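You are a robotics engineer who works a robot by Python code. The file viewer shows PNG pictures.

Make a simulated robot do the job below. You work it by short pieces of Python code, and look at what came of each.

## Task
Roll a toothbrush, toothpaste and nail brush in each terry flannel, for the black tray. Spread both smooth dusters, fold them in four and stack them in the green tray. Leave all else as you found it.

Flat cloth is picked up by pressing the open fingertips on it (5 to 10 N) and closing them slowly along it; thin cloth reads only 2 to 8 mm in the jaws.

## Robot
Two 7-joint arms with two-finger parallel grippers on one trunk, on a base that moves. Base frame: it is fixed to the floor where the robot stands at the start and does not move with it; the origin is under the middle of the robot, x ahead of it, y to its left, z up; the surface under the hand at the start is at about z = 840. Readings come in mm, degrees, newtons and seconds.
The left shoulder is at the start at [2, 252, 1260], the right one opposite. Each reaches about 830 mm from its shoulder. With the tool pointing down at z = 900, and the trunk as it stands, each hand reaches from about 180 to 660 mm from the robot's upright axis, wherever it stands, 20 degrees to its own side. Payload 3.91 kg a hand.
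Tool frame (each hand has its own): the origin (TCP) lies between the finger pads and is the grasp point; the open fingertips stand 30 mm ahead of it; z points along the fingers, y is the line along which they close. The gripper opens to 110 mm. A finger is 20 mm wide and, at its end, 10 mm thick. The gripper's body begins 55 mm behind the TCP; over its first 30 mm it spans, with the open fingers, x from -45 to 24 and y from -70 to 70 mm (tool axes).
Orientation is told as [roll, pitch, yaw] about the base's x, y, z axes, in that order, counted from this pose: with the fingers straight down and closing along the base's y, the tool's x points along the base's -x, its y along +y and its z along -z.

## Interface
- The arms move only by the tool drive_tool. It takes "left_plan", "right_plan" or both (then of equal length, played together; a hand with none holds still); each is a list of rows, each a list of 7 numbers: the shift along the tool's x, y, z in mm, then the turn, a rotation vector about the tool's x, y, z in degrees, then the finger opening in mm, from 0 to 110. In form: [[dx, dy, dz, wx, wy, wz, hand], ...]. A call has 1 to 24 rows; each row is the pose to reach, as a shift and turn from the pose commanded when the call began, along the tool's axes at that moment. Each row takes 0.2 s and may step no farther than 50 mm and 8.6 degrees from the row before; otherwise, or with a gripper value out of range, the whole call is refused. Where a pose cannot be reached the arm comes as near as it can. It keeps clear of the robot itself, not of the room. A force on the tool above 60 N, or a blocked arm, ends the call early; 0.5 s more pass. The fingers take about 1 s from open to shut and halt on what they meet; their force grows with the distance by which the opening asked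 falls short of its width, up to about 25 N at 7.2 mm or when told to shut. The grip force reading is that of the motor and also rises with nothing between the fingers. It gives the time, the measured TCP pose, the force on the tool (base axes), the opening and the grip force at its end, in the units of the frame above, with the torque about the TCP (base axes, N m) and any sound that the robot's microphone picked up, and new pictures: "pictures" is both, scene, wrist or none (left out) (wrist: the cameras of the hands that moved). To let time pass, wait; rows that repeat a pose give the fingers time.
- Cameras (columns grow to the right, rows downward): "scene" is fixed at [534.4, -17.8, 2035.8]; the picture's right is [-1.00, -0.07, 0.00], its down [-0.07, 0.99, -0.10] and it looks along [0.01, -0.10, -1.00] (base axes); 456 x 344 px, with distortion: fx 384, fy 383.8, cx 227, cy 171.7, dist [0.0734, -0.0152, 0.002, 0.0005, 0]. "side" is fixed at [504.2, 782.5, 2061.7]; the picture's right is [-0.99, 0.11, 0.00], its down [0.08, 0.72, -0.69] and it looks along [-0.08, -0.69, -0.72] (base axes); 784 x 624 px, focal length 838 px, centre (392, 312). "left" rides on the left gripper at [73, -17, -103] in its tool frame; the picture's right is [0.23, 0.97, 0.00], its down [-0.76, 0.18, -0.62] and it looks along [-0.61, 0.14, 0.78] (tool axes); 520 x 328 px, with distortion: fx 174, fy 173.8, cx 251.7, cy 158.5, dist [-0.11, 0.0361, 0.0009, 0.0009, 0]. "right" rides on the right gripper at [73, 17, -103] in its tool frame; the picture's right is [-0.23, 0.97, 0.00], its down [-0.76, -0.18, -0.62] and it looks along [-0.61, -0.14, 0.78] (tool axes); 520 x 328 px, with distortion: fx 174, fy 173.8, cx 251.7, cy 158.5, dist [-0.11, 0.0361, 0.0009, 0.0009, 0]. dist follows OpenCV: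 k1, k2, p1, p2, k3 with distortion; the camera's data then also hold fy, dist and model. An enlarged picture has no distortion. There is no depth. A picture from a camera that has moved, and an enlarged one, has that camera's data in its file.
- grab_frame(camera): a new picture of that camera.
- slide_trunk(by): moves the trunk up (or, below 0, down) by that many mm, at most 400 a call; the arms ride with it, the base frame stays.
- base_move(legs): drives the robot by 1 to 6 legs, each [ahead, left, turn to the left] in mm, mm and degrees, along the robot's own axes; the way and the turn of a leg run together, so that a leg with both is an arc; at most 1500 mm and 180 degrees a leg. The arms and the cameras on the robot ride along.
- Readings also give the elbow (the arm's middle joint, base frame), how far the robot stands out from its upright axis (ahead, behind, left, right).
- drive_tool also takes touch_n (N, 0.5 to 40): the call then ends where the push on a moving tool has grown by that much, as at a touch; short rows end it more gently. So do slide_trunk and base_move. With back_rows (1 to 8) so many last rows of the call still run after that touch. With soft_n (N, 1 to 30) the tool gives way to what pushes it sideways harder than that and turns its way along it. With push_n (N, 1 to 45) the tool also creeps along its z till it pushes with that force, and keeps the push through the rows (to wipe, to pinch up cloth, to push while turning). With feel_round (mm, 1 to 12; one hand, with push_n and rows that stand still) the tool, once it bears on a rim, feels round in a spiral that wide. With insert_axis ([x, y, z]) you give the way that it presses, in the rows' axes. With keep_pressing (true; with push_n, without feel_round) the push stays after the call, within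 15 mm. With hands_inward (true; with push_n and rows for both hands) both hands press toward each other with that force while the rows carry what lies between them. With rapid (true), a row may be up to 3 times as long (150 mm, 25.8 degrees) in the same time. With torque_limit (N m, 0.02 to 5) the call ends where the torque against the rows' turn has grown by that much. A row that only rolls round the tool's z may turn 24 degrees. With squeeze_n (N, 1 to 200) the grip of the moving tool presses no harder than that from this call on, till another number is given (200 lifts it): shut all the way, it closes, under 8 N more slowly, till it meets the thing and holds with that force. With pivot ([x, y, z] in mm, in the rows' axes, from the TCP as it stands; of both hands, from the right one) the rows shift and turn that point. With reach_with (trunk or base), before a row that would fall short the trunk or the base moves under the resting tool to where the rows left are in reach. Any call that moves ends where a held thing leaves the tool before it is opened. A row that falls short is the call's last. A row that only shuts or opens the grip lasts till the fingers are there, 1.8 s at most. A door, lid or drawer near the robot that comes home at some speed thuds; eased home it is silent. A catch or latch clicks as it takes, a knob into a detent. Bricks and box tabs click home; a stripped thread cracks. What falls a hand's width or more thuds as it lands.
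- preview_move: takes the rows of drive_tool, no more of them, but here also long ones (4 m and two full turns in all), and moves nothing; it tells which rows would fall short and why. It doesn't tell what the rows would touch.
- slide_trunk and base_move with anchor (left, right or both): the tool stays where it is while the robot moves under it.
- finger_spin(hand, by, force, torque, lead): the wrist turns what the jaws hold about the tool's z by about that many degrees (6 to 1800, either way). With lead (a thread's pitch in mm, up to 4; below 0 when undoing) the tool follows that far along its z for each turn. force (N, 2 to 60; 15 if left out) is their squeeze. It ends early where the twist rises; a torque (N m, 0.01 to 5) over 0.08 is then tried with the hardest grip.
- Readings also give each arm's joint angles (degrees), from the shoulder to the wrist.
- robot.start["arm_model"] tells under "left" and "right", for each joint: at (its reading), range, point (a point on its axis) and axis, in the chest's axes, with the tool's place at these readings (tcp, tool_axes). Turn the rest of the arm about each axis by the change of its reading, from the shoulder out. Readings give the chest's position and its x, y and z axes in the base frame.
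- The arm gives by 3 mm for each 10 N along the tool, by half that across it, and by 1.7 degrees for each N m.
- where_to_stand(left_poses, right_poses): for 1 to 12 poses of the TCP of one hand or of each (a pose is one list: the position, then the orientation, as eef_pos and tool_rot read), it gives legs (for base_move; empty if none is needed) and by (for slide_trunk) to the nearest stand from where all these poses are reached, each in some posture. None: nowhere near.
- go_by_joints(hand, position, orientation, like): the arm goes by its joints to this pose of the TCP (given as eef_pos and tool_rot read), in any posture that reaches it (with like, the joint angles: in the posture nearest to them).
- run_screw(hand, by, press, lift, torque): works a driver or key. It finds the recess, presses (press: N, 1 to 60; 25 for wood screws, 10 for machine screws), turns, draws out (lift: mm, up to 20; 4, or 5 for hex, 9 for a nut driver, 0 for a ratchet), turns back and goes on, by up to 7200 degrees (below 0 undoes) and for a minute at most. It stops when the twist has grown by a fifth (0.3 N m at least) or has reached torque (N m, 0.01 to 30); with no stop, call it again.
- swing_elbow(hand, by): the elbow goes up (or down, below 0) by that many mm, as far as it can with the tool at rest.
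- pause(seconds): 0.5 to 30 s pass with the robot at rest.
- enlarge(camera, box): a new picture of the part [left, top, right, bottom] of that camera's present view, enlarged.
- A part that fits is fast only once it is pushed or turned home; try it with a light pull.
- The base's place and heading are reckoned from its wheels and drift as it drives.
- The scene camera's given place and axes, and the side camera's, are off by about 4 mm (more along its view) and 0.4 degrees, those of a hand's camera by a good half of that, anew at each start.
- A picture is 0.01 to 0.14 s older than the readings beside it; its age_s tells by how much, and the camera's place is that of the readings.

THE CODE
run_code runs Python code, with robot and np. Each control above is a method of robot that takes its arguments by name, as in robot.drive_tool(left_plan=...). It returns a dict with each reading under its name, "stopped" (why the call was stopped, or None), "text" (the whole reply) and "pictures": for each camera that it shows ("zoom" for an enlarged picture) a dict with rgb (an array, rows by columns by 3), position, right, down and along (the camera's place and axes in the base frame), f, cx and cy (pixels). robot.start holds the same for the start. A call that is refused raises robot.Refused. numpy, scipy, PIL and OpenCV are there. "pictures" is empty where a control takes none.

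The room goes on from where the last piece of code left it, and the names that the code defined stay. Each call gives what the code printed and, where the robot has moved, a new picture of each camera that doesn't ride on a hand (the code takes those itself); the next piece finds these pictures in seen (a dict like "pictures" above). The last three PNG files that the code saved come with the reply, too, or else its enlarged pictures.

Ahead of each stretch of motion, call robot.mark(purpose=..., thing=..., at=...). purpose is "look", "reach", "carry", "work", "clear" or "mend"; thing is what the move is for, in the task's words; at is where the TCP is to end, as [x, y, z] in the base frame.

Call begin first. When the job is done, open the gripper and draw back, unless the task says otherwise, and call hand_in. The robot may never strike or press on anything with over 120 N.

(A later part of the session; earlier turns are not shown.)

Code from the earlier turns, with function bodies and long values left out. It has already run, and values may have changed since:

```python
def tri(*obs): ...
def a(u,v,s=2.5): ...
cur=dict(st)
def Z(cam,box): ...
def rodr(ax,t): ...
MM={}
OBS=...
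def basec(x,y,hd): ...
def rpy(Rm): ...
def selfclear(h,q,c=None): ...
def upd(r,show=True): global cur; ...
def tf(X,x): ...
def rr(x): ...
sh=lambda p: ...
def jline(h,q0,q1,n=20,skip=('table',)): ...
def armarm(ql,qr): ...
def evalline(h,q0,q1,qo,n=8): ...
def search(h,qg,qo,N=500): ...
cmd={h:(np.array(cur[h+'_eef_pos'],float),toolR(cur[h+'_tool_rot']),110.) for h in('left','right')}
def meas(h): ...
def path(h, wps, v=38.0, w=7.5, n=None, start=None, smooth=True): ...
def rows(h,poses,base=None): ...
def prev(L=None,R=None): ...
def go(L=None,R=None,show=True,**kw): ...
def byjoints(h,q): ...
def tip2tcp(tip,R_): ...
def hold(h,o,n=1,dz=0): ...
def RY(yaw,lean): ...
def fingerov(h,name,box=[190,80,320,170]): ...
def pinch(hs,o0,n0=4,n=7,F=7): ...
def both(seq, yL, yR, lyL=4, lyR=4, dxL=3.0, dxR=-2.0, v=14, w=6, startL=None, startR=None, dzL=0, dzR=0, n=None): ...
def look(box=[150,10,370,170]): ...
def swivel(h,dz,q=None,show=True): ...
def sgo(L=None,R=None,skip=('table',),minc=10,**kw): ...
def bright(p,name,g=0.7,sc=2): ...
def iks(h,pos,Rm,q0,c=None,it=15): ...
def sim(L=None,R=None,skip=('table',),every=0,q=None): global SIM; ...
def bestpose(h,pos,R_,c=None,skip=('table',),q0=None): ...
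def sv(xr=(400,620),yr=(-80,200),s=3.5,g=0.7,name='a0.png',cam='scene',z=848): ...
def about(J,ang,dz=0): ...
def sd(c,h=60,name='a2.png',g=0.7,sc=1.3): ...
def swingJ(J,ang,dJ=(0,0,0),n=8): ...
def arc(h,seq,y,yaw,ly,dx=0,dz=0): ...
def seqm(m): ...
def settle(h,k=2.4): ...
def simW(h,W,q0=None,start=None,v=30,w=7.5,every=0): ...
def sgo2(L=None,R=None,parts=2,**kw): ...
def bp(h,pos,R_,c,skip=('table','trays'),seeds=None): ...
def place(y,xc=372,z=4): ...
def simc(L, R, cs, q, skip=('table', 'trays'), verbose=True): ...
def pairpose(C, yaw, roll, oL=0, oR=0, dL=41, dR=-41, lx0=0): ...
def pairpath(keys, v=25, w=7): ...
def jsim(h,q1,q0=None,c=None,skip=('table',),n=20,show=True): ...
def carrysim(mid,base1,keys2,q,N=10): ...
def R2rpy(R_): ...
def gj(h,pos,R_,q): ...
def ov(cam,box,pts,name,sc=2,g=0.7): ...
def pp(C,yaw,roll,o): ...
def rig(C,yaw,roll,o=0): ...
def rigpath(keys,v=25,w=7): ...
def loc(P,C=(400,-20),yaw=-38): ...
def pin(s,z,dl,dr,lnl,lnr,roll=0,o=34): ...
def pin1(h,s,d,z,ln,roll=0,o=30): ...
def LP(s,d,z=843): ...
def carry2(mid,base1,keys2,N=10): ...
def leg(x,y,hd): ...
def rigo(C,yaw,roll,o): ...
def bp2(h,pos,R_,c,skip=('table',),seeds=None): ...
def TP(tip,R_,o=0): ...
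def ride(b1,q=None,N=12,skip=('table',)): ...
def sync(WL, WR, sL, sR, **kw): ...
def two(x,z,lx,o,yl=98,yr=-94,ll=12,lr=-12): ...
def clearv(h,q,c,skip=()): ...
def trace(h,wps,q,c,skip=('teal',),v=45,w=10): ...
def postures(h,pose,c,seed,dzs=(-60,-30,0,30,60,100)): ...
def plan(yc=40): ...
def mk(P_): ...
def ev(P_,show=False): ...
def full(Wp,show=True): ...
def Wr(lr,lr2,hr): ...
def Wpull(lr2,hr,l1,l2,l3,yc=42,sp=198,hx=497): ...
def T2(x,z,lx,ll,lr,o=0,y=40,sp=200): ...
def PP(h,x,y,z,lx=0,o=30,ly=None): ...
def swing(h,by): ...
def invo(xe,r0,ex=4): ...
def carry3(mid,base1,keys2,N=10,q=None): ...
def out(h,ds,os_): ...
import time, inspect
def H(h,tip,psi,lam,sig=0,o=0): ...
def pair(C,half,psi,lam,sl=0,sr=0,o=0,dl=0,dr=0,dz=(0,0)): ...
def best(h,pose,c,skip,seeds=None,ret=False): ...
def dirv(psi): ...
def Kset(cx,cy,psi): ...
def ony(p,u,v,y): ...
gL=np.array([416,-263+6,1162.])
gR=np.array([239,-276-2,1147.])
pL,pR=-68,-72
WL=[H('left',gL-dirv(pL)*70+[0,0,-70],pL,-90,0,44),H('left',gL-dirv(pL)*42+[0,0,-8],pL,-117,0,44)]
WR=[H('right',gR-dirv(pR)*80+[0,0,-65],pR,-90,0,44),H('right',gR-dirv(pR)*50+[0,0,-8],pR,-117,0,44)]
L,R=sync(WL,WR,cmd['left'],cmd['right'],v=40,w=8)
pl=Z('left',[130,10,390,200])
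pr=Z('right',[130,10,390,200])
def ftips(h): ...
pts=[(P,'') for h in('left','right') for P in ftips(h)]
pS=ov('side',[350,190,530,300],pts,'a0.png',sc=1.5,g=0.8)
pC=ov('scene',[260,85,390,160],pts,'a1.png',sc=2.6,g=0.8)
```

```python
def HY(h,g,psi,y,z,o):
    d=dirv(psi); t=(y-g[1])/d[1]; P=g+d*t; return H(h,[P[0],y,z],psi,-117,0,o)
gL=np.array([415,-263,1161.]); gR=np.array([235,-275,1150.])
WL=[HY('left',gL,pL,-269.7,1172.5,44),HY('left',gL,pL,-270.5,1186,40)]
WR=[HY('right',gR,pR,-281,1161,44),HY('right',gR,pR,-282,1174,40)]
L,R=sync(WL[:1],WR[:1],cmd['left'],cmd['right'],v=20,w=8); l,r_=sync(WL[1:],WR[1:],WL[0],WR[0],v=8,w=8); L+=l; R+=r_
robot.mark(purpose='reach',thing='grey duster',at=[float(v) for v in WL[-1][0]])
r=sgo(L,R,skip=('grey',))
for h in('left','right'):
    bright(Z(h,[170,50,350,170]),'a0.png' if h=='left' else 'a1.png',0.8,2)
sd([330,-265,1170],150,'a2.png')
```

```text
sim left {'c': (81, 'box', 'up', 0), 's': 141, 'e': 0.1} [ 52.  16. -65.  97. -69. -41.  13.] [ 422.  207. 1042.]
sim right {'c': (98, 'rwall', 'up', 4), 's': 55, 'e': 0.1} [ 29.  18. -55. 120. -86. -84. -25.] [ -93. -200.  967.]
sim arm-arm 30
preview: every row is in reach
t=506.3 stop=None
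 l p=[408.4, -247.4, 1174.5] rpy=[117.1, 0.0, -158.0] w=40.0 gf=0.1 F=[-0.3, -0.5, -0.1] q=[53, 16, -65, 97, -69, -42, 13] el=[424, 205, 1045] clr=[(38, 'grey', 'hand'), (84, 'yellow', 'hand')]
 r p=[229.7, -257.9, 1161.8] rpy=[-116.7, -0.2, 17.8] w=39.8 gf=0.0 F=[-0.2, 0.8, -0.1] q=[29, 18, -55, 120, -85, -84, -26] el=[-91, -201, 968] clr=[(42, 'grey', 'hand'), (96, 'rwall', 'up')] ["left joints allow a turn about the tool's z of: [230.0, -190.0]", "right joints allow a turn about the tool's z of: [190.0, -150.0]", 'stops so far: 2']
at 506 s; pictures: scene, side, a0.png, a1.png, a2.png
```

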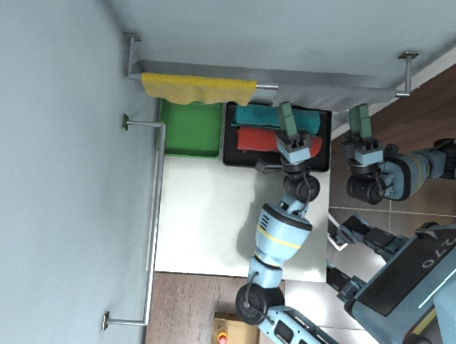

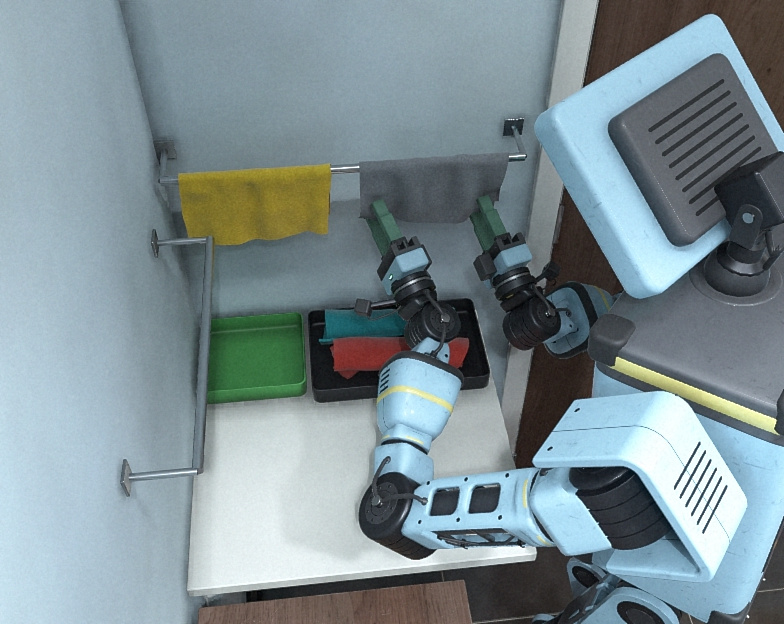

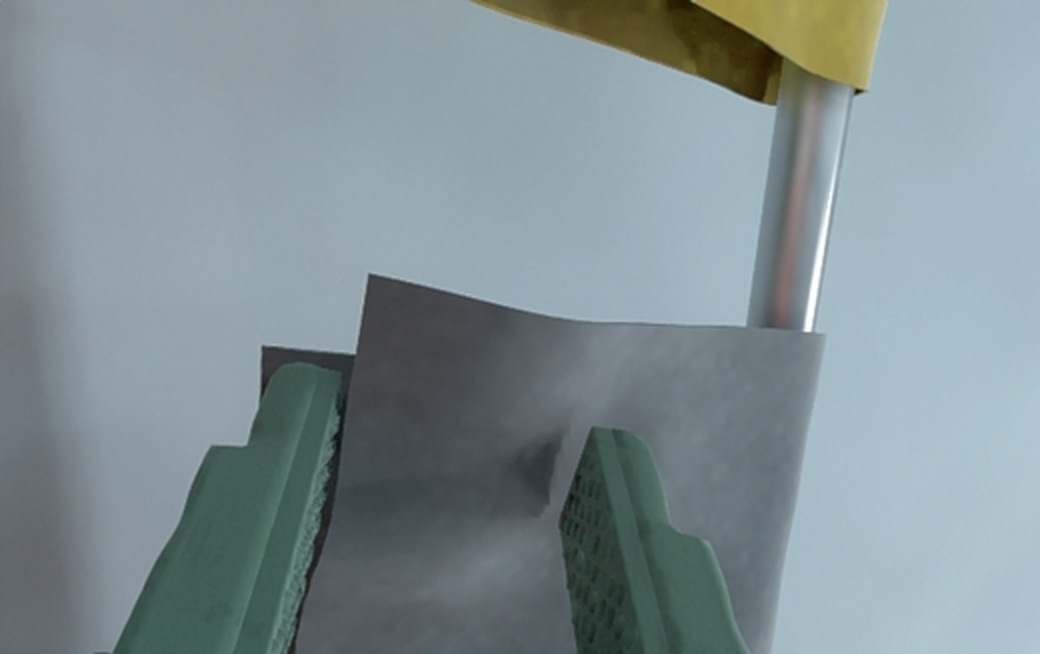

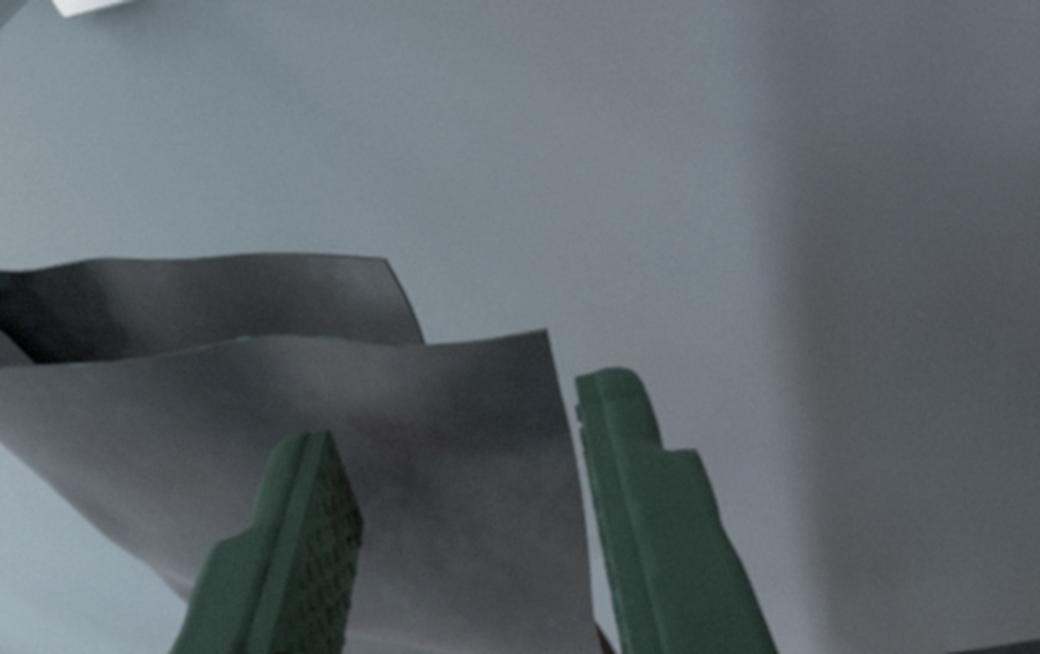

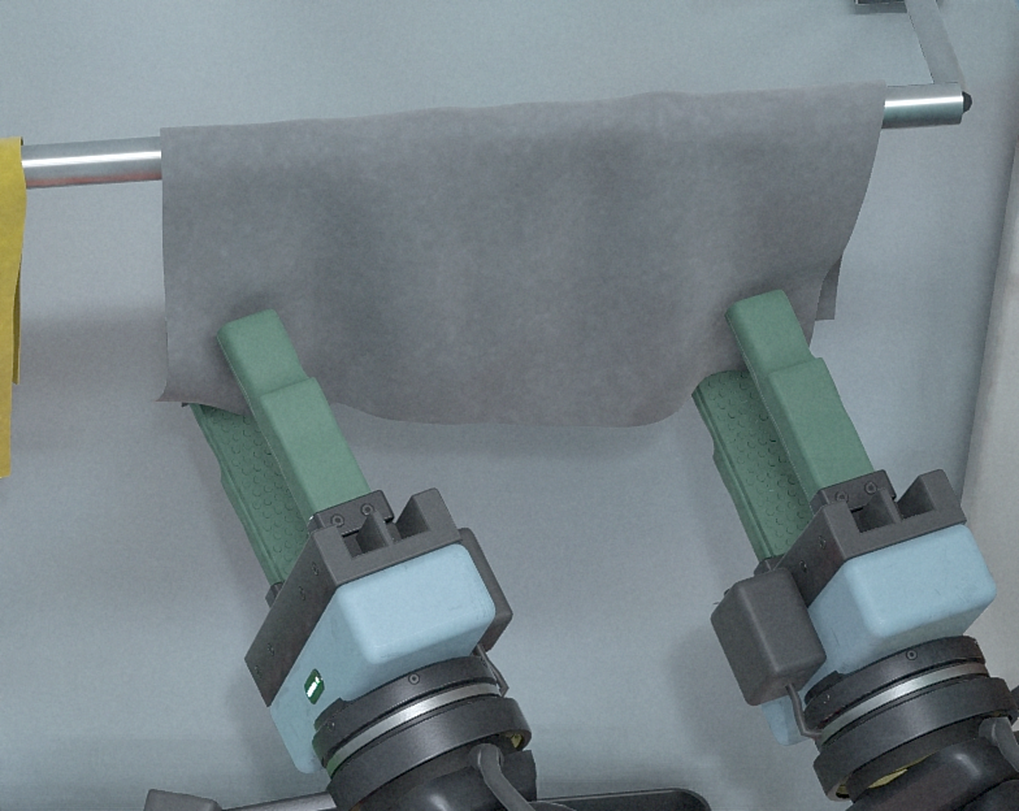

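```python
def intool(h,p,uvs,sc=2,xs=(0,)):
    P,R_=meas(h); o=R_.T@(np.array(p['position'])-P); out=[]
    for u,v in uvs:
        u,v=a(u,v,sc); d=R_.T@(np.array(p['along'])+np.array(p['right'])*(u-p['cx'])/p['f']+np.array(p['down'])*(v-p['cy'])/p['f'])
        out.append([(o+d*(x-o[0])/d[0]).round(1).tolist() for x in xs])
    return out
pts=[]
for h in('left','right'):
    P,R_=meas(h); sg=-1 if h=='left' else 1; o=cur[h+'_width']/2
    off=np.array([0,0,0]) if h=='left' else np.array([6,-1,-3])
    pts+=[(P+off+R_@[x,sg*(o-3),z],str(30-z) if x>0 else '') for x in(-10,10) for z in(30,20,10,0)]
pS=ov('side',[355,190,420,240],pts[:8],'a0.png',sc=1.3,g=0.8)
pS2=ov('side',[455,185,520,235],pts[8:],'a1.png',sc=1.3,g=0.8)
pC=ov('scene',[265,85,385,135],pts,'a2.png',sc=2.6,g=0.8)
```

```text
at 506 s; pictures: a0.png, a1.png, a2.png
```

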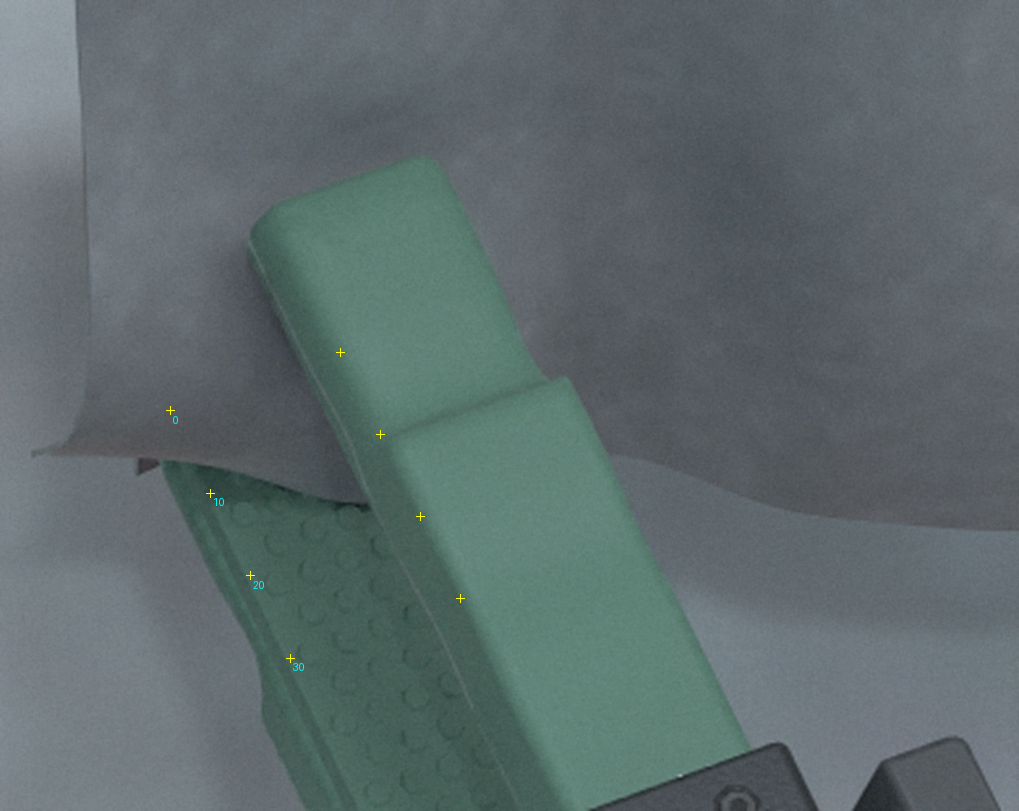

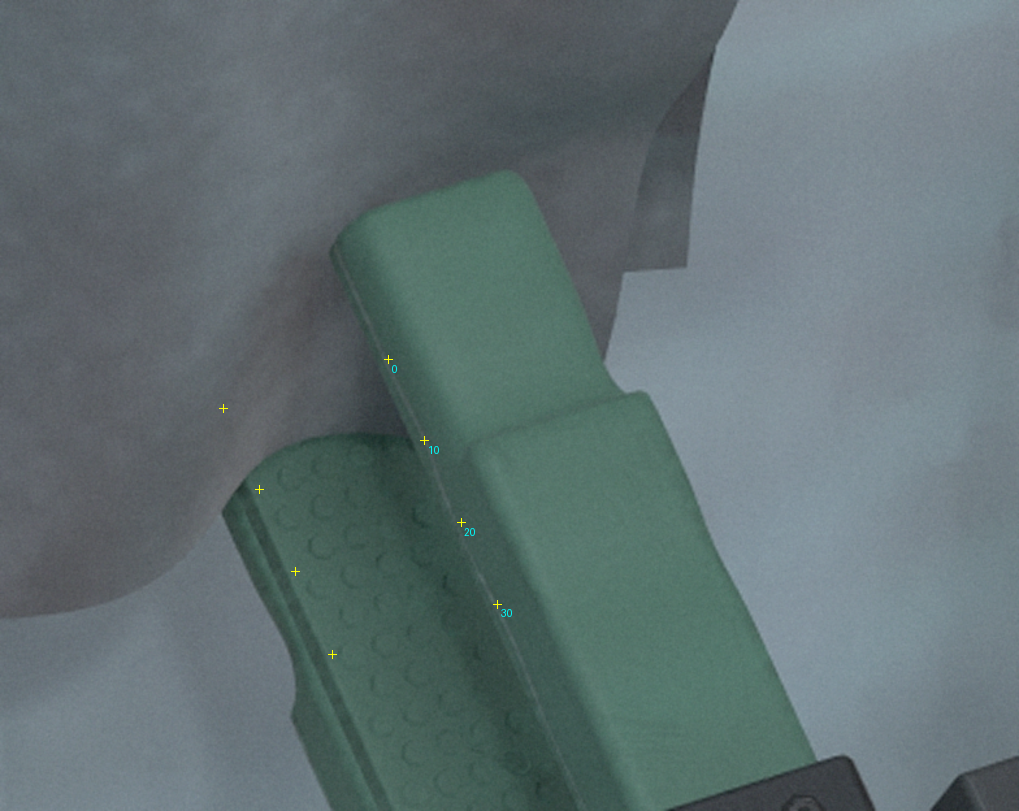

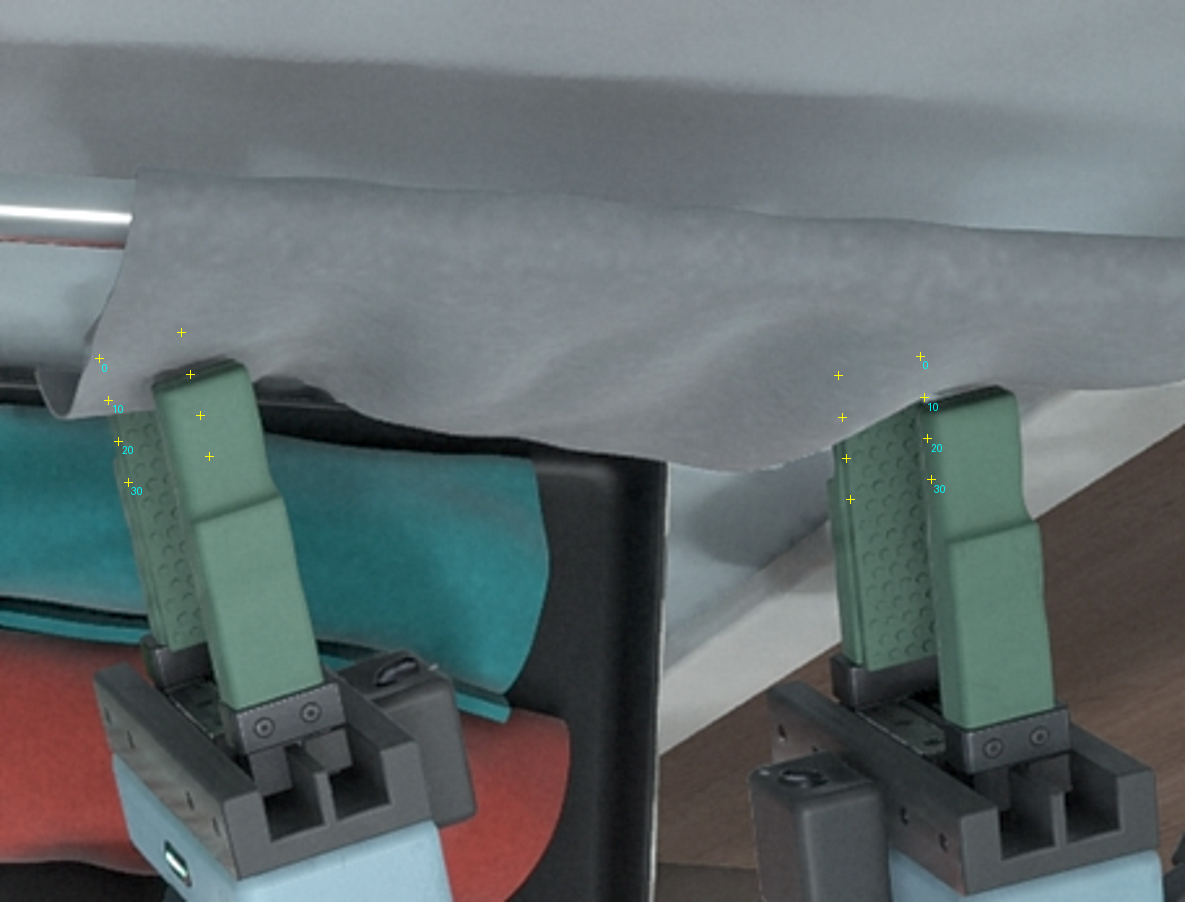

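```python
WL=[HY('left',gL,pL,-272,1184,0)]; WR=[HY('right',gR,pR,-283,1172,0)]
L=path('left',WL,n=6); R=path('right',WR,n=6); L+=[L[-1]]; R+=[R[-1]]
robot.mark(purpose='reach',thing='grey duster',at=[float(v) for v in WL[-1][0]])
r=go(L,R)
for h in('left','right'):
    bright(Z(h,[170,50,350,170]),'a0.png' if h=='left' else 'a1.png',0.8,2)
sd([330,-265,1170],150,'a2.png')
```

```text
t=509.5 stop=None
 l p=[409.6, -248.5, 1172.8] rpy=[117.1, 0.0, -158.0] w=9.0 gf=16.6 F=[0.0, -0.7, -0.1] q=[53, 16, -65, 96, -69, -41, 14] el=[423, 204, 1044] clr=[(38, 'grey', 'hand'), (83, 'yellow', 'hand')]
 r p=[230.1, -258.5, 1160.0] rpy=[-116.7, -0.3, 17.9] w=2.2 gf=15.2 F=[0.1, 1.0, -0.2] q=[29, 18, -55, 120, -85, -84, -25] el=[-92, -201, 968] clr=[(43, 'grey', 'hand'), (96, 'rwall', 'up')] ["left joints allow a turn about the tool's z of: [230.0, -190.0]", "right joints allow a turn about the tool's z of: [190.0, -150.0]", 'stops so far: 2']
at 510 s; pictures: scene, side, a0.png, a1.png, a2.png
```

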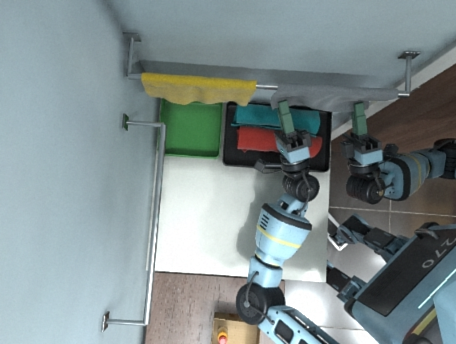

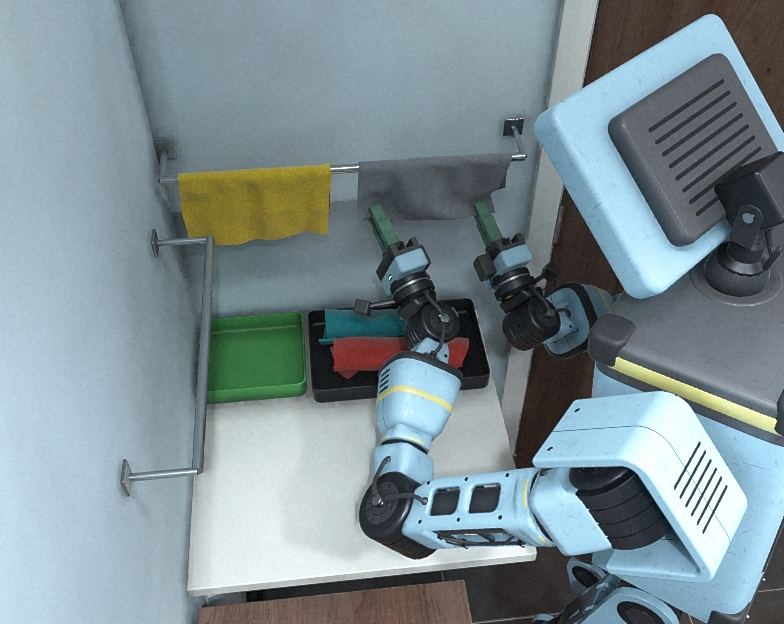

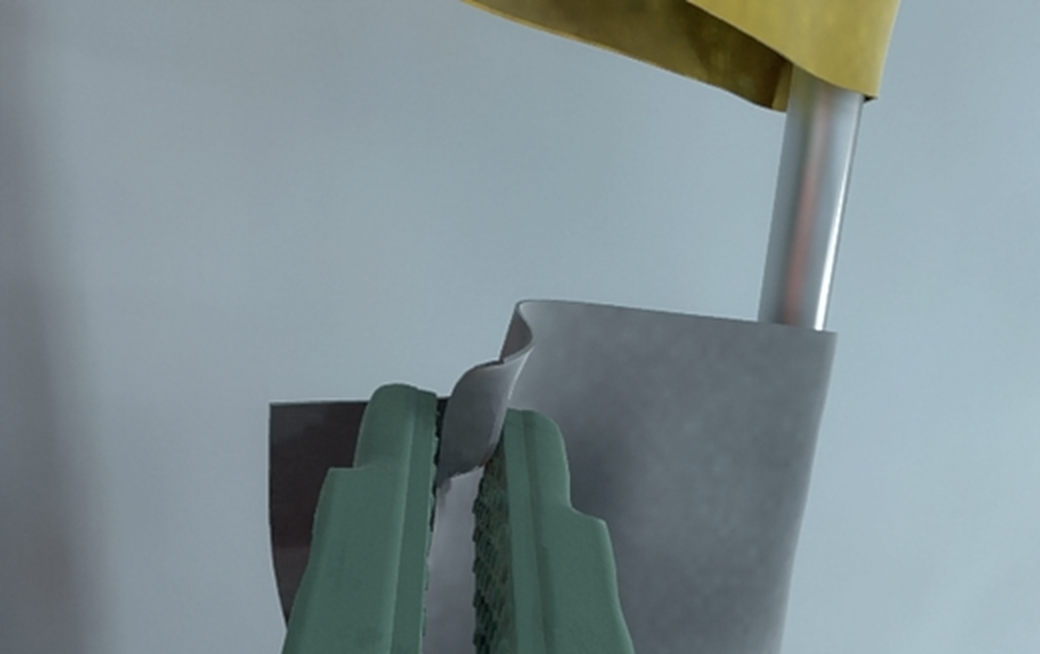

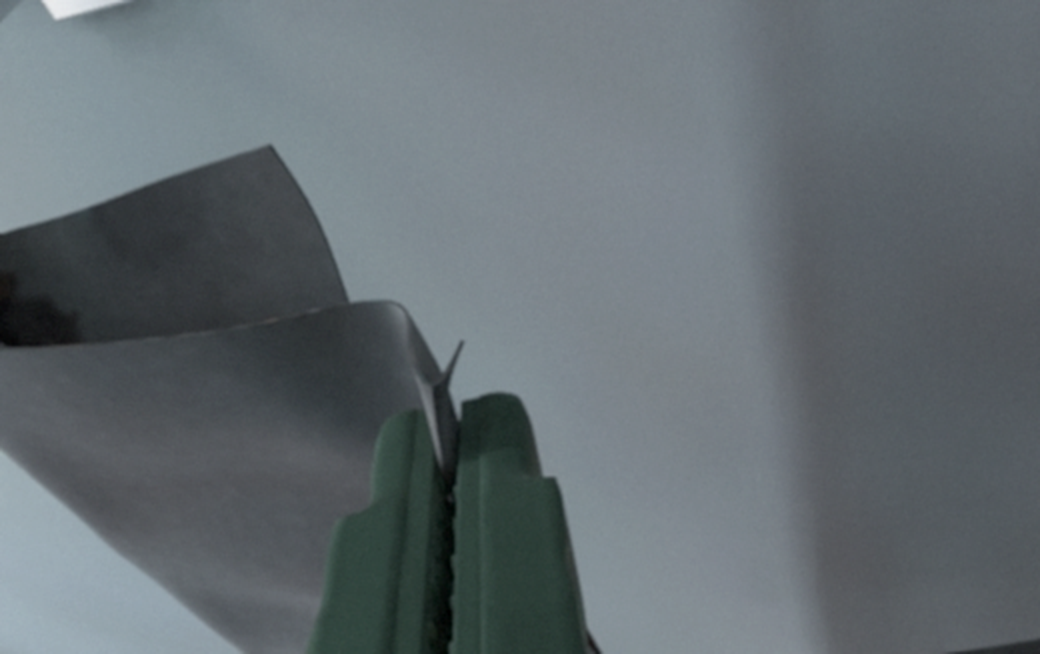

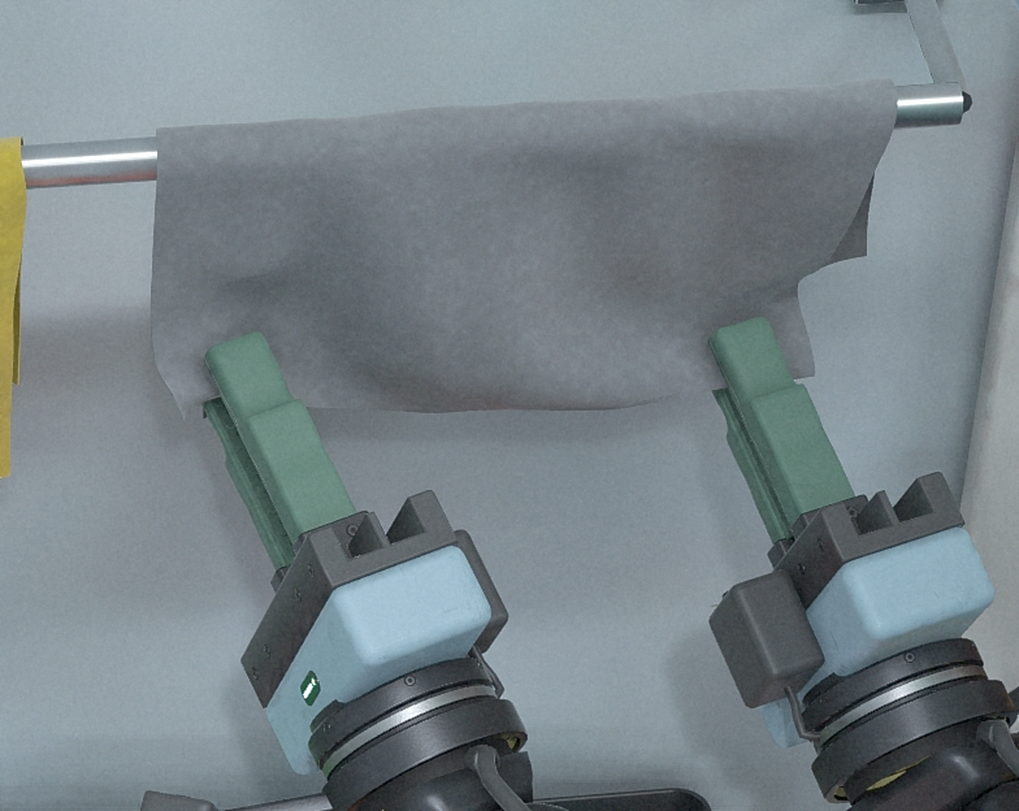

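```python
def tipof(h): return cmd[h][0]+cmd[h][1]@[0,0,30]
print(tipof('left'),tipof('right'),np.linalg.norm(tipof('left')-tipof('right')))
B1=(48,68,-33); c1=basec(*B1)
hw=92
K1=[pair([345,-200,1185],hw,-84,-105,dl=18,dr=12,dz=(4,-4)),pair([395,-75,1185],hw,-62,-85,dl=8,dr=0)]
q={}
for i,h in enumerate(('left','right')):
    T=trace(h,[cmd[h]]+[k[i] for k in K1],cur[h+'_joint angles'],None,skip=('grey',)); q[h]=np.array(T[-1][4],float)
    q[h]=iks(h,K1[-1][i][0],K1[-1][i][1],q[h])[0]
    for o_ in T: print(h,o_)
c_,q_,st_=ride(B1,q,skip=('grey',))
C=np.array([525,0,0.]); psi=-17; d=dirv(psi); sk=('grey','table','trays')
K2=[pair(C+d*135+[0,0,1092],hw,psi,-65,dl=0),pair(C+d*10+[0,0,965],hw,psi,-45,-4,-4),pair(C-d*112+[0,0,851],hw,psi,-24,-8,-8),pair(C-d*135+[0,0,851],hw,psi,-24,-8,-8,30),
    pair(C-d*120+[0,0,910],hw,psi,-20,-5,-8,30),pair(C+[0,0,880],100,psi,0,0,-12,30),pair(C+[0,0,843],100,psi,0,0,-12,30),pair(C+[0,0,975],100,psi,-20,0,-12),
    pair([575,-25,960],100,3,-40,0,-12),pair([455,-30,852],100,3,-22,0,-12),pair([455,-30,920],100,3,-22,0,-12),pair([525,-25,900],44,-87,0,0,-20),pair([525,-25,843],44,-87,0,0,-20),
    pair([540,-60,995],44,-87,-25,-8,-26),pair([630,-325,995],43,-90,-55,-15,-33),pair([630,-330,958],43,-90,-50,-15,-33),pair([630,-225,852],43,-90,-28,-15,-33),pair([630,-170,960],43,-90,-35,-15,-33)]
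for i,h in enumerate(('left','right')):
    T=trace(h,[st_[h]]+[k[i] for k in K2],q[h],c1,skip=sk)
    for j,o_ in enumerate(T): print(h,j,o_)
```

```text
[ 418.63623603 -272.         1184.        ] [ 237.59935757 -283.         1172.        ] 181.76730003909245
left ((95, 'box', 'up'), 152, np.float64(0.2), 25, [51, 31, -63, 119, -39, -48, -10], [460, 282, 1057])
left ((43, 'box', 'up'), 111, np.float64(29.6), 2, [27, 33, -27, 142, -3, -66, -51], [405, 362, 1001])
right ((124, 'rrail', 'hand'), 43, np.float64(0.0), 21, [27, 3, -60, 123, -85, -91, -40], [-38, -132, 954])
right ((166, 'table', 'up'), -23, np.float64(0.0), 5, [26, -18, -62, 119, -76, -97, -53], [33, -33, 976])
ride {'left': (61, 'box', 'up', np.float64(0.0)), 'right': (119, 'trays', 'up', np.float64(1.0))} {'left': array([ 516.,  -21., 1178.]), 'right': array([ 353., -113., 1185.])}
left 0 ((42, 'brail', 'hand'), 73, np.float64(0.0), 5, [27, 6, 0, 123, -10, -80, -77], [321, 231, 959])
left 1 ((71, 'box', 'up'), 48, np.float64(0.0), 11, [8, 1, -4, 133, -17, -92, -75], [218, 263, 928])
left 2 ((106, 'box', 'hand'), 10, np.float64(0.0), 10, [-8, -2, -8, 133, -21, -98, -72], [129, 295, 931])
left 3 ((105, 'box', 'hand'), -2, np.float64(0.2), 8, [-12, -2, -10, 136, -22, -97, -71], [108, 307, 936])
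left 4 ((123, 'box', 'hand'), -74, np.float64(0.0), 2, [-1, -21, 2, 141, -29, -108, -97], [108, 188, 948])
left 5 ((90, 'brail', 'wrist'), -56, np.float64(42.3), 2, [33, -21, 29, 103, -33, -113, -109], [265, 101, 989])
left 6 ((113, 'brail', 'wrist'), 8, np.float64(0.0), 2, [31, -21, 30, 100, -31, -110, -108], [257, 108, 982])
left 7 ((100, 'brail', 'wrist'), -5, np.float64(13.4), 2, [27, -21, 19, 125, -28, -113, -108], [240, 112, 976])
left 8 ((136, 'brail', 'wrist'), -47, np.float64(0.1), 2, [15, -20, 4, 125, -38, -90, -77], [185, 143, 955])
left 9 ((150, 'box', 'hand'), -73, np.float64(0.0), 3, [-2, -20, -4, 125, -32, -96, -66], [107, 191, 948])
left 10 ((167, 'box', 'hand'), -77, np.float64(0.0), 2, [5, -21, -6, 133, -37, -109, -71], [134, 167, 949])
left 11 ((62, 'brail', 'wrist'), -71, np.float64(8.4), 2, [42, -21, 18, 86, -30, -113, -160], [295, 76, 1019])
left 12 ((82, 'brail', 'wrist'), 33, np.float64(0.0), 2, [38, -20, 19, 81, -28, -105, -159], [286, 86, 1007])
left 13 ((48, 'brail', 'wrist'), 33, np.float64(3.5), 2, [42, -21, 18, 103, -10, -113, -156], [295, 76, 1019])
left 14 ((17, 'bwall', 'hand'), 47, np.float64(0.1), 2, [66, -18, 20, 37, 13, -51, -149], [375, 42, 1122])
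left 15 ((17, 'bwall', 'hand'), 117, np.float64(0.2), 8, [74, -15, 20, 16, 11, -40, -149], [402, 45, 1161])
left 16 ((17, 'bwall', 'hand'), 108, np.float64(0.2), 11, [60, -9, -4, 33, 9, -57, -137], [393, 82, 1088])
left 17 ((17, 'bwall', 'hand'), 97, np.float64(0.1), 16, [50, -5, -1, 71, 15, -81, -138], [378, 122, 1037])
right 0 ((68, 'yellow', 'hand'), -13, np.float64(0.1), 4, [51, -19, -44, 78, -17, -67, -54], [173, -164, 1055])
right 1 ((80, 'yellow', 'hand'), 18, np.float64(0.0), 6, [33, -12, -47, 96, -9, -82, -58], [96, -156, 982])
right 2 ((128, 'frame', 'up'), -2, np.float64(0.0), 12, [19, -7, -48, 102, -1, -91, -59], [19, -142, 944])
right 3 ((148, 'frame', 'up'), -1, np.float64(0.2), 17, [16, -5, -49, 107, -2, -92, -58], [1, -140, 939])
right 4 ((148, 'frame', 'up'), -11, np.float64(0.0), 10, [23, -11, -46, 108, 1, -105, -60], [49, -134, 956])
right 5 ((56, 'yellow', 'wrist'), 22, np.float64(0.2), 11, [59, -12, -53, 55, 44, -91, -55], [183, -212, 1079])
right 6 ((72, 'frame', 'up'), 86, np.float64(0.0), 11, [59, -12, -56, 49, 46, -85, -57], [182, -208, 1076])
right 7 ((19, 'frame', 'up'), 93, np.float64(0.1), 16, [59, -2, -57, 86, 38, -92, -43], [160, -261, 1071])
right 8 ((6, 'frame', 'up'), 112, np.float64(0.1), 22, [60, 0, -57, 72, 43, -62, -75], [156, -274, 1074])
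right 9 ((-16, 'frame', 'up'), 117, np.float64(0.0), 26, [50, 9, -62, 84, 45, -74, -70], [97, -296, 1029])
right 10 ((-29, 'frame', 'up'), 125, np.float64(0.0), 32, [55, 9, -59, 91, 48, -82, -66], [111, -309, 1049])
right 11 ((-17, 'frame', 'up'), 51, np.float64(0.0), 12, [50, -11, -62, 80, 24, -91, 31], [153, -195, 1036])
right 12 ((88, 'frame', 'up'), 57, np.float64(0.0), 12, [47, -11, -65, 73, 22, -82, 30], [141, -188, 1023])
right 13 ((46, 'rrail_s', 'up'), 65, np.float64(0.0), 12, [76, -11, -84, 84, 32, -100, 44], [212, -231, 1147])
right 14 ((-17, 'frame', 'up'), 117, np.float64(0.0), 15, [82, 1, -97, 62, 17, -77, 28], [194, -298, 1174])
right 15 ((-16, 'frame', 'up'), 137, np.float64(0.0), 24, [80, 1, -96, 59, 18, -71, 30], [190, -296, 1158])
right 16 ((-4, 'frame', 'up'), 108, np.float64(0.0), 16, [69, -7, -91, 49, 24, -60, 35], [192, -242, 1109])
right 17 ((36, 'frame', 'up'), 111, np.float64(0.0), 13, [77, -10, -90, 61, 25, -79, 36], [214, -235, 1153])
at 510 s; pictures: none, as the robot has not moved
```

```python
def evalh(h,wps,q,c,skip,v=55,w=11):
    q=np.array(q,float); s=wps[0]; out=[]
    for wp in wps[1:]:
        m=1e9
        for p,R_,_ in path(h,[wp],start=s,v=v,w=w):
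            q,e,er=iks(h,p,R_,q,c); rg=MM[h][4]
            m=min(m,clearv(h,q,c,skip)[0],selfclear(h,q,c)+25,4*min((q-rg[:,0]).min(),(rg[:,1]-q).min())+5,50-15*(e+er-.3))
        out.append(m); s=wp
    return out,q
def moved(pose,b0,b1):
    Rz=rodr([0,0,1],np.radians(b1[2]-b0[2])); return (Rz@(pose[0]-[b0[0],b0[1],0])+[b1[0],b1[1],0],Rz@pose[1],pose[2])
def rsearch(f,x0,sig,T=45,seed=0):
    rng=np.random.default_rng(seed); x=np.array(x0,float); sig=np.array(sig,float); fb=f(x); t0=time.time(); n=0
    while time.time()-t0<T:
        m=rng.random(len(x))<rng.choice([.2,.5]); 
        if not m.any(): continue
        y=x+m*sig*rng.normal(size=len(x))*rng.choice([.4,1]); fy=f(y); n+=1
        if fy>fb: x,fb=y,fy
    print('evals',n,'score',round(fb,1)); return x
b0=tuple(cur['robot x, y, heading'])
def tp(h,C,hw,psi,dpsi,lam,sig=0,o=0):
    u=np.array([-np.sin(np.radians(psi)),np.cos(np.radians(psi)),0])*(1 if h=='left' else -1)
    return H(h,np.array(C,float)+hw*u,psi+dpsi,lam,sig,o)
def planA(h,x):
    P1=[tp(h,[340,-195,1172],hw,-86,x[0],x[1]),tp(h,[385,-95,1160],hw,-68,x[2],x[3],x[4])]
    P2=[tp(h,C+d*135+[0,0,1092],hw,psi,x[5],x[6],x[7]),tp(h,C+d*10+[0,0,965],hw,psi,x[8],x[9],x[10]),tp(h,C-d*112+[0,0,851],hw,psi,x[11],-24,x[12]),tp(h,C-d*135+[0,0,851],hw,psi,x[11],-24,x[12],24)]
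    return P1,P2
def runA(h,x):
    P1,P2=planA(h,x); o1,q=evalh(h,[cmd[h]]+P1,cur[h+'_joint angles'],None,('grey',)); o2,q=evalh(h,[moved(P1[-1],b0,B1)]+P2,q,c1,('grey','table','trays')); return o1+o2,q
XA0={'left':np.array([10,-100,-10,-75,0, -10,-65,0, -5,-45,-5, 0,-10.]),'right':np.array([20,-100,15,-75,0, 0,-65,0, 0,-45,-5, 0,-10.])}
SA=np.array([8,10,10,10,8, 8,6,8, 8,6,6, 5,5.])
XA={}
for h in('left','right'):
    print(h,np.round(runA(h,XA0[h])[0]))
    def f(x):
        o,q=runA(h,x); o=np.minimum(o,45); return o.min()+.3*o.mean()-.5*(((x-XA0[h])/SA)**2).sum()
    XA[h]=rsearch(f,XA0[h],SA,T=25); o,q=runA(h,XA[h]); print(XA[h].round(),np.round(o),q.round())
```

```text
left [51. 33. 39. 46. 43. 42.]
evals 124 score 57.5
[  10. -100.  -19.  -68.    0.   -9.  -67.   -4.   -4.  -44.   -7.    1.
  -12.] [51. 52. 46. 50. 48. 46.] [  60.   50.  -99.  134.   27. -100.   19.]
right [48. -3. 18. 42. 48. 50.]
evals 195 score 44.1
[ 25. -92.  10. -81.  -2.   3. -64.   0.   6. -44.  -5.  -0. -11.] [39. 33. 40. 50. 54. 54.] [ 28.   5. -60. 108.  12. -89. -44.]
at 510 s; pictures: none, as the robot has not moved
```

```python
PL1,PL2=planA('left',XA['left']); PR1,PR2=planA('right',XA['right'])
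L,R=sync(PL1,PR1,cmd['left'],cmd['right'],v=26,w=6); print(len(L))
robot.mark(purpose='carry',thing='grey duster',at=[float(v) for v in PL1[-1][0]])
r=sgo(L,R,skip=('grey',))
sd([380,-150,1100],220,'a2.png')
```

```text
11
sim left {'c': (93, 'yellow', 'hand', 0), 's': 155, 'e': 0.1} [ 102.   69. -100.  132.   45.  -24.  -43.] [ 508.  447. 1270.]
sim right {'c': (109, 'rwall', 'up', 0), 's': -6, 'e': 0} [  30.  -10.  -64.  127.  -64. -103.  -51.] [ 16. -82. 968.]
sim arm-arm 46
Traceback (most recent call last):
  File "code251", line 4, in <module>
    r=sgo(L,R,skip=('grey',))
  File "code39", line 31, in sgo
    if any(w['c'][0]<minc or w['s']<0 or w['e']>3 for w in worst.values()): raise RuntimeError('gate: not moved')
                                                                            ^^^^^^^^^^^^^^^^^^^^^^^^^^^^^^^^^^^^^
RuntimeError: gate: not moved
at 510 s; pictures: none, as the robot has not moved
```

```python
for e1,lamL,dpL in (([402,-105,1160],-68,-19),([402,-105,1160],-75,-12),([405,-110,1150],-72,-8)):
    PL1=[tp('left',[340,-195,1172],hw,-86,12,-100),tp('left',e1,hw,-68,dpL,lamL)]
    PR1=[tp('right',[340,-195,1172],hw,-86,25,-92),tp('right',e1,hw,-68,10,-81)]
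    L,R=sync(PL1,PR1,cmd['left'],cmd['right'],v=26,w=6); q=sim(L,R,('grey',))
    L2,R2=sync(PL2,PR2,moved(PL1[-1],b0,B1),moved(PR1[-1],b0,B1),v=30,w=7); simc(L2,R2,c1,q,skip=('grey','table','trays')); print()
```

```text
sim left {'c': (80, 'brail', 'hand', 10), 's': 155, 'e': 0.2} [ 103.   68. -101.  128.   49.  -22.  -46.] [ 512.  438. 1273.]
sim right {'c': (109, 'rwall', 'up', 0), 's': -5, 'e': 0} [  31.  -11.  -62.  122.  -63. -102.  -50.] [ 27. -84. 975.]
sim arm-arm 45
   left {'c': (46, 'brail', 'hand', 8), 's': 87, 'e': 0} [  62.   49. -101.  134.   28. -100.   20.] [ 474.  369. 1118.]
   right {'c': (54, 'frame', 'up', 14), 's': 19, 'e': 0} [ 27.   4. -59. 108.  11. -89. -45.] [  19. -213.  952.]
   arm-arm 44

sim left {'c': (93, 'yellow', 'hand', 0), 's': 155, 'e': 0} [ 82.  68. -83. 132.  21. -30. -26.] [ 509.  442. 1227.]
sim right {'c': (109, 'rwall', 'up', 0), 's': -5, 'e': 0} [  31.  -11.  -62.  122.  -63. -102.  -50.] [ 27. -84. 975.]
sim arm-arm 45
   left {'c': (46, 'brail', 'hand', 8), 's': 87, 'e': 0} [  53.   50.  -91.  134.   25. -102.   15.] [ 456.  383. 1095.]
   right {'c': (54, 'frame', 'up', 14), 's': 19, 'e': 0} [ 27.   4. -59. 108.  11. -89. -45.] [  19. -213.  952.]
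   arm-arm 44

sim left {'c': (93, 'yellow', 'hand', 0), 's': 155, 'e': 0} [ 80.  65. -80. 132.  23. -38. -26.] [ 513.  427. 1218.]
sim right {'c': (109, 'rwall', 'up', 0), 's': -1, 'e': 0} [  31.   -9.  -62.  122.  -62. -101.  -48.] [ 22. -91. 973.]
sim arm-arm 45
   left {'c': (46, 'brail', 'hand', 8), 's': 87, 'e': 0} [  51.   50.  -89.  134.   24. -103.   14.] [ 453.  386. 1091.]
   right {'c': (50, 'frame', 'up', 14), 's': 17, 'e': 0} [ 28.   5. -60. 108.  12. -89. -44.] [  21. -217.  954.]
   arm-arm 44
at 510 s; pictures: none, as the robot has not moved
```

```python
e1=[405,-110,1150]
PL1=[tp('left',[340,-195,1172],hw,-86,12,-100),tp('left',e1,hw,-68,-8,-72)]
PR1=[tp('right',[340,-195,1172],hw,-86,25,-92),tp('right',e1,hw,-68,15,-81)]
L,R=sync(PL1,PR1,cmd['left'],cmd['right'],v=26,w=6)
robot.mark(purpose='carry',thing='grey duster',at=[float(v) for v in PL1[-1][0]])
r=sgo(L,R,skip=('grey',))
sd([380,-150,1100],220,'a2.png')
```

```text
sim left {'c': (93, 'yellow', 'hand', 0), 's': 155, 'e': 0} [ 80.  65. -80. 132.  23. -38. -26.] [ 513.  427. 1218.]
sim right {'c': (109, 'rwall', 'up', 0), 's': -1, 'e': 0} [ 26.  -9. -59. 125. -61. -94. -52.] [  3. -75. 961.]
sim arm-arm 45
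Traceback (most recent call last):
  File "code253", line 6, in <module>
    r=sgo(L,R,skip=('grey',))
  File "code39", line 31, in sgo
    if any(w['c'][0]<minc or w['s']<0 or w['e']>3 for w in worst.values()): raise RuntimeError('gate: not moved')
                                                                            ^^^^^^^^^^^^^^^^^^^^^^^^^^^^^^^^^^^^^
RuntimeError: gate: not moved
at 510 s; pictures: none, as the robot has not moved
```

```python
PR1=[tp('right',[340,-195,1172],hw,-86,25,-92),tp('right',e1,hw,-68,10,-81)]
L,R=sync(PL1,PR1,cmd['left'],cmd['right'],v=26,w=6)
t=prev(L,R); assert t.startswith('every')
robot.mark(purpose='carry',thing='grey duster',at=[float(v) for v in PL1[-1][0]])
r=go(L,R)
sd([380,-150,1100],220,'a2.png')
```

```text
preview: every row is in reach
t=512.3 stop=None
 l p=[483.7, -48.4, 1162.1] rpy=[72.0, 0.2, -166.0] w=9.5 gf=15.5 F=[0.0, -0.5, 0.3] q=[82, 65, -82, 132, 23, -38, -26] el=[514, 426, 1223] clr=[(108, 'brail', 'hand'), (182, 'bwall', 'up')]
 r p=[304.8, -120.3, 1156.9] rpy=[-80.8, -0.2, 31.9] w=2.0 gf=15.0 F=[-0.2, 1.0, 0.0] q=[35, -8, -63, 122, -60, -105, -46] el=[30, -108, 980] clr=[(158, 'trays', 'up'), (171, 'grey', 'hand')] ["left joints allow a turn about the tool's z of: [200.0, -280.0]", "right joints allow a turn about the tool's z of: [0.0, -130.0]", 'stops so far: 2']
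at 512 s; pictures: scene, side, a2.png
```

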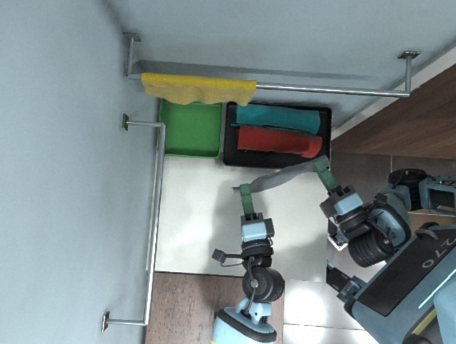

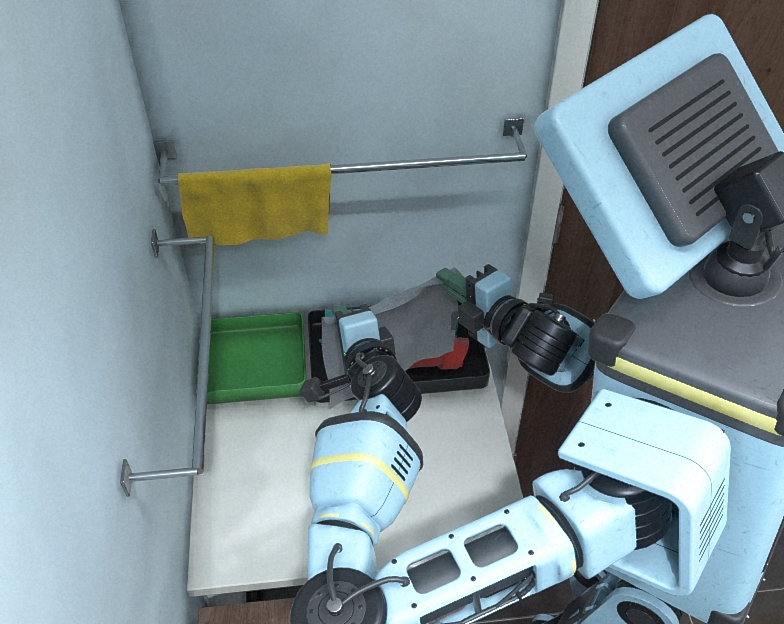

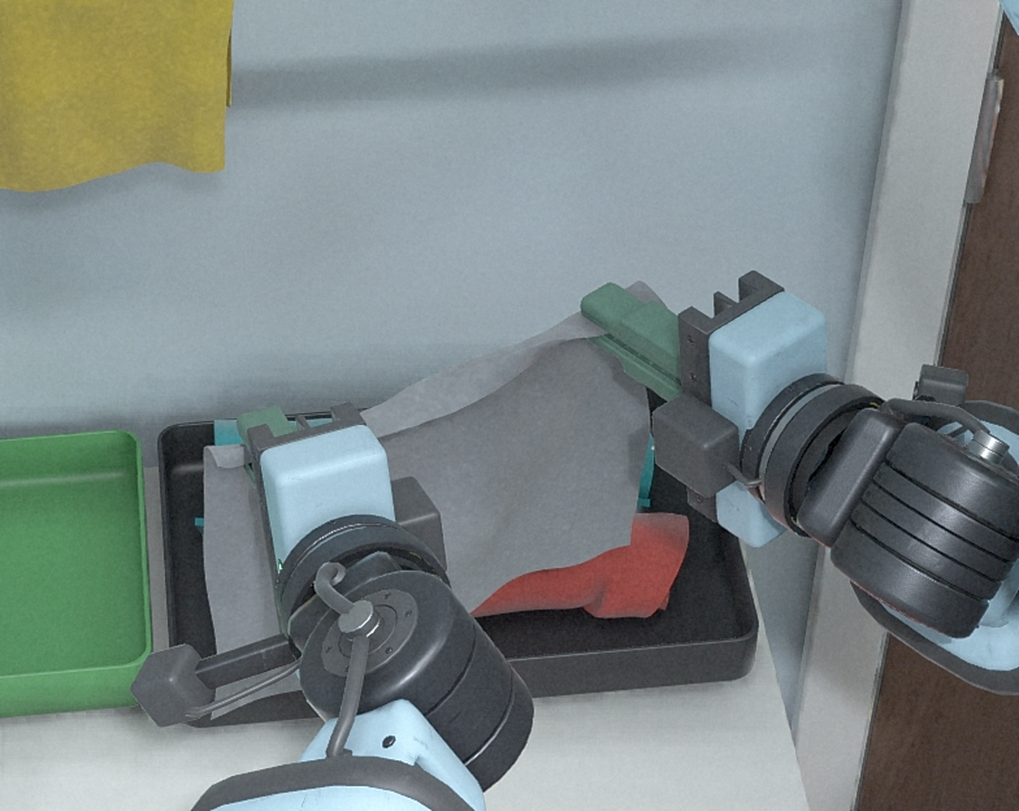

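```python
del OBS['grey']
c_,q_,st_=ride(B1,skip=())
lg=leg(*B1); print(lg)
robot.mark(purpose='carry',thing='grey duster',at=[float(v) for v in st_['left'][0]])
bprev=tuple(cur['robot x, y, heading']); old=dict(cmd)
r=robot.base_move(legs=[lg]); upd(r); print(cur['robot x, y, heading'])
for h in cmd:
    m_=moved(old[h],bprev,tuple(cur['robot x, y, heading'])); print(h,m_[0].round(1),meas(h)[0]); cmd[h]=meas(h)+(0,)
pts=[(tipof(h),h[0]) for h in cmd]
pS=ov('side',[230,260,500,450],pts,'a0.png',sc=1.5,g=0.8)
pC=ov('scene',[190,120,340,230],pts,'a1.png',sc=2.6,g=0.8)
```

```text
ride {'left': (87, 'brail', 'hand', np.float64(1.0)), 'right': (103, 'trays', 'up', np.float64(1.0))} {'left': array([ 527.,  -40., 1159.]), 'right': array([ 362., -141., 1154.])}
[60.1009178020335, -43.34192906259899, 9.600000000000001]
t=514.7 stop=None
 l p=[530.3, -42.3, 1162.3] rpy=[72.0, 0.2, -156.5] w=9.5 gf=16.2 F=[0.0, -0.8, -0.1] q=[82, 65, -82, 132, 23, -38, -26] el=[482, 431, 1223] clr=[(83, 'brail', 'hand'), (172, 'bwall', 'hand')]
 r p=[365.5, -142.6, 1157.0] rpy=[-80.9, -0.2, 41.5] w=2.0 gf=15.4 F=[-0.1, 0.8, -0.2] q=[37, -7, -65, 122, -58, -107, -44] el=[99, -189, 986] clr=[(92, 'frame', 'up'), (100, 'trays', 'up')] ['stops so far: 2']
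[50.1, 67.2, -32.7]
left [ 531.7  -38.4 1159.3] [ 530.3  -42.3 1162.3]
right [ 367.3 -139.7 1154.7] [ 365.5 -142.6 1157. ]
at 516 s; pictures: scene, side, a0.png, a1.png
```

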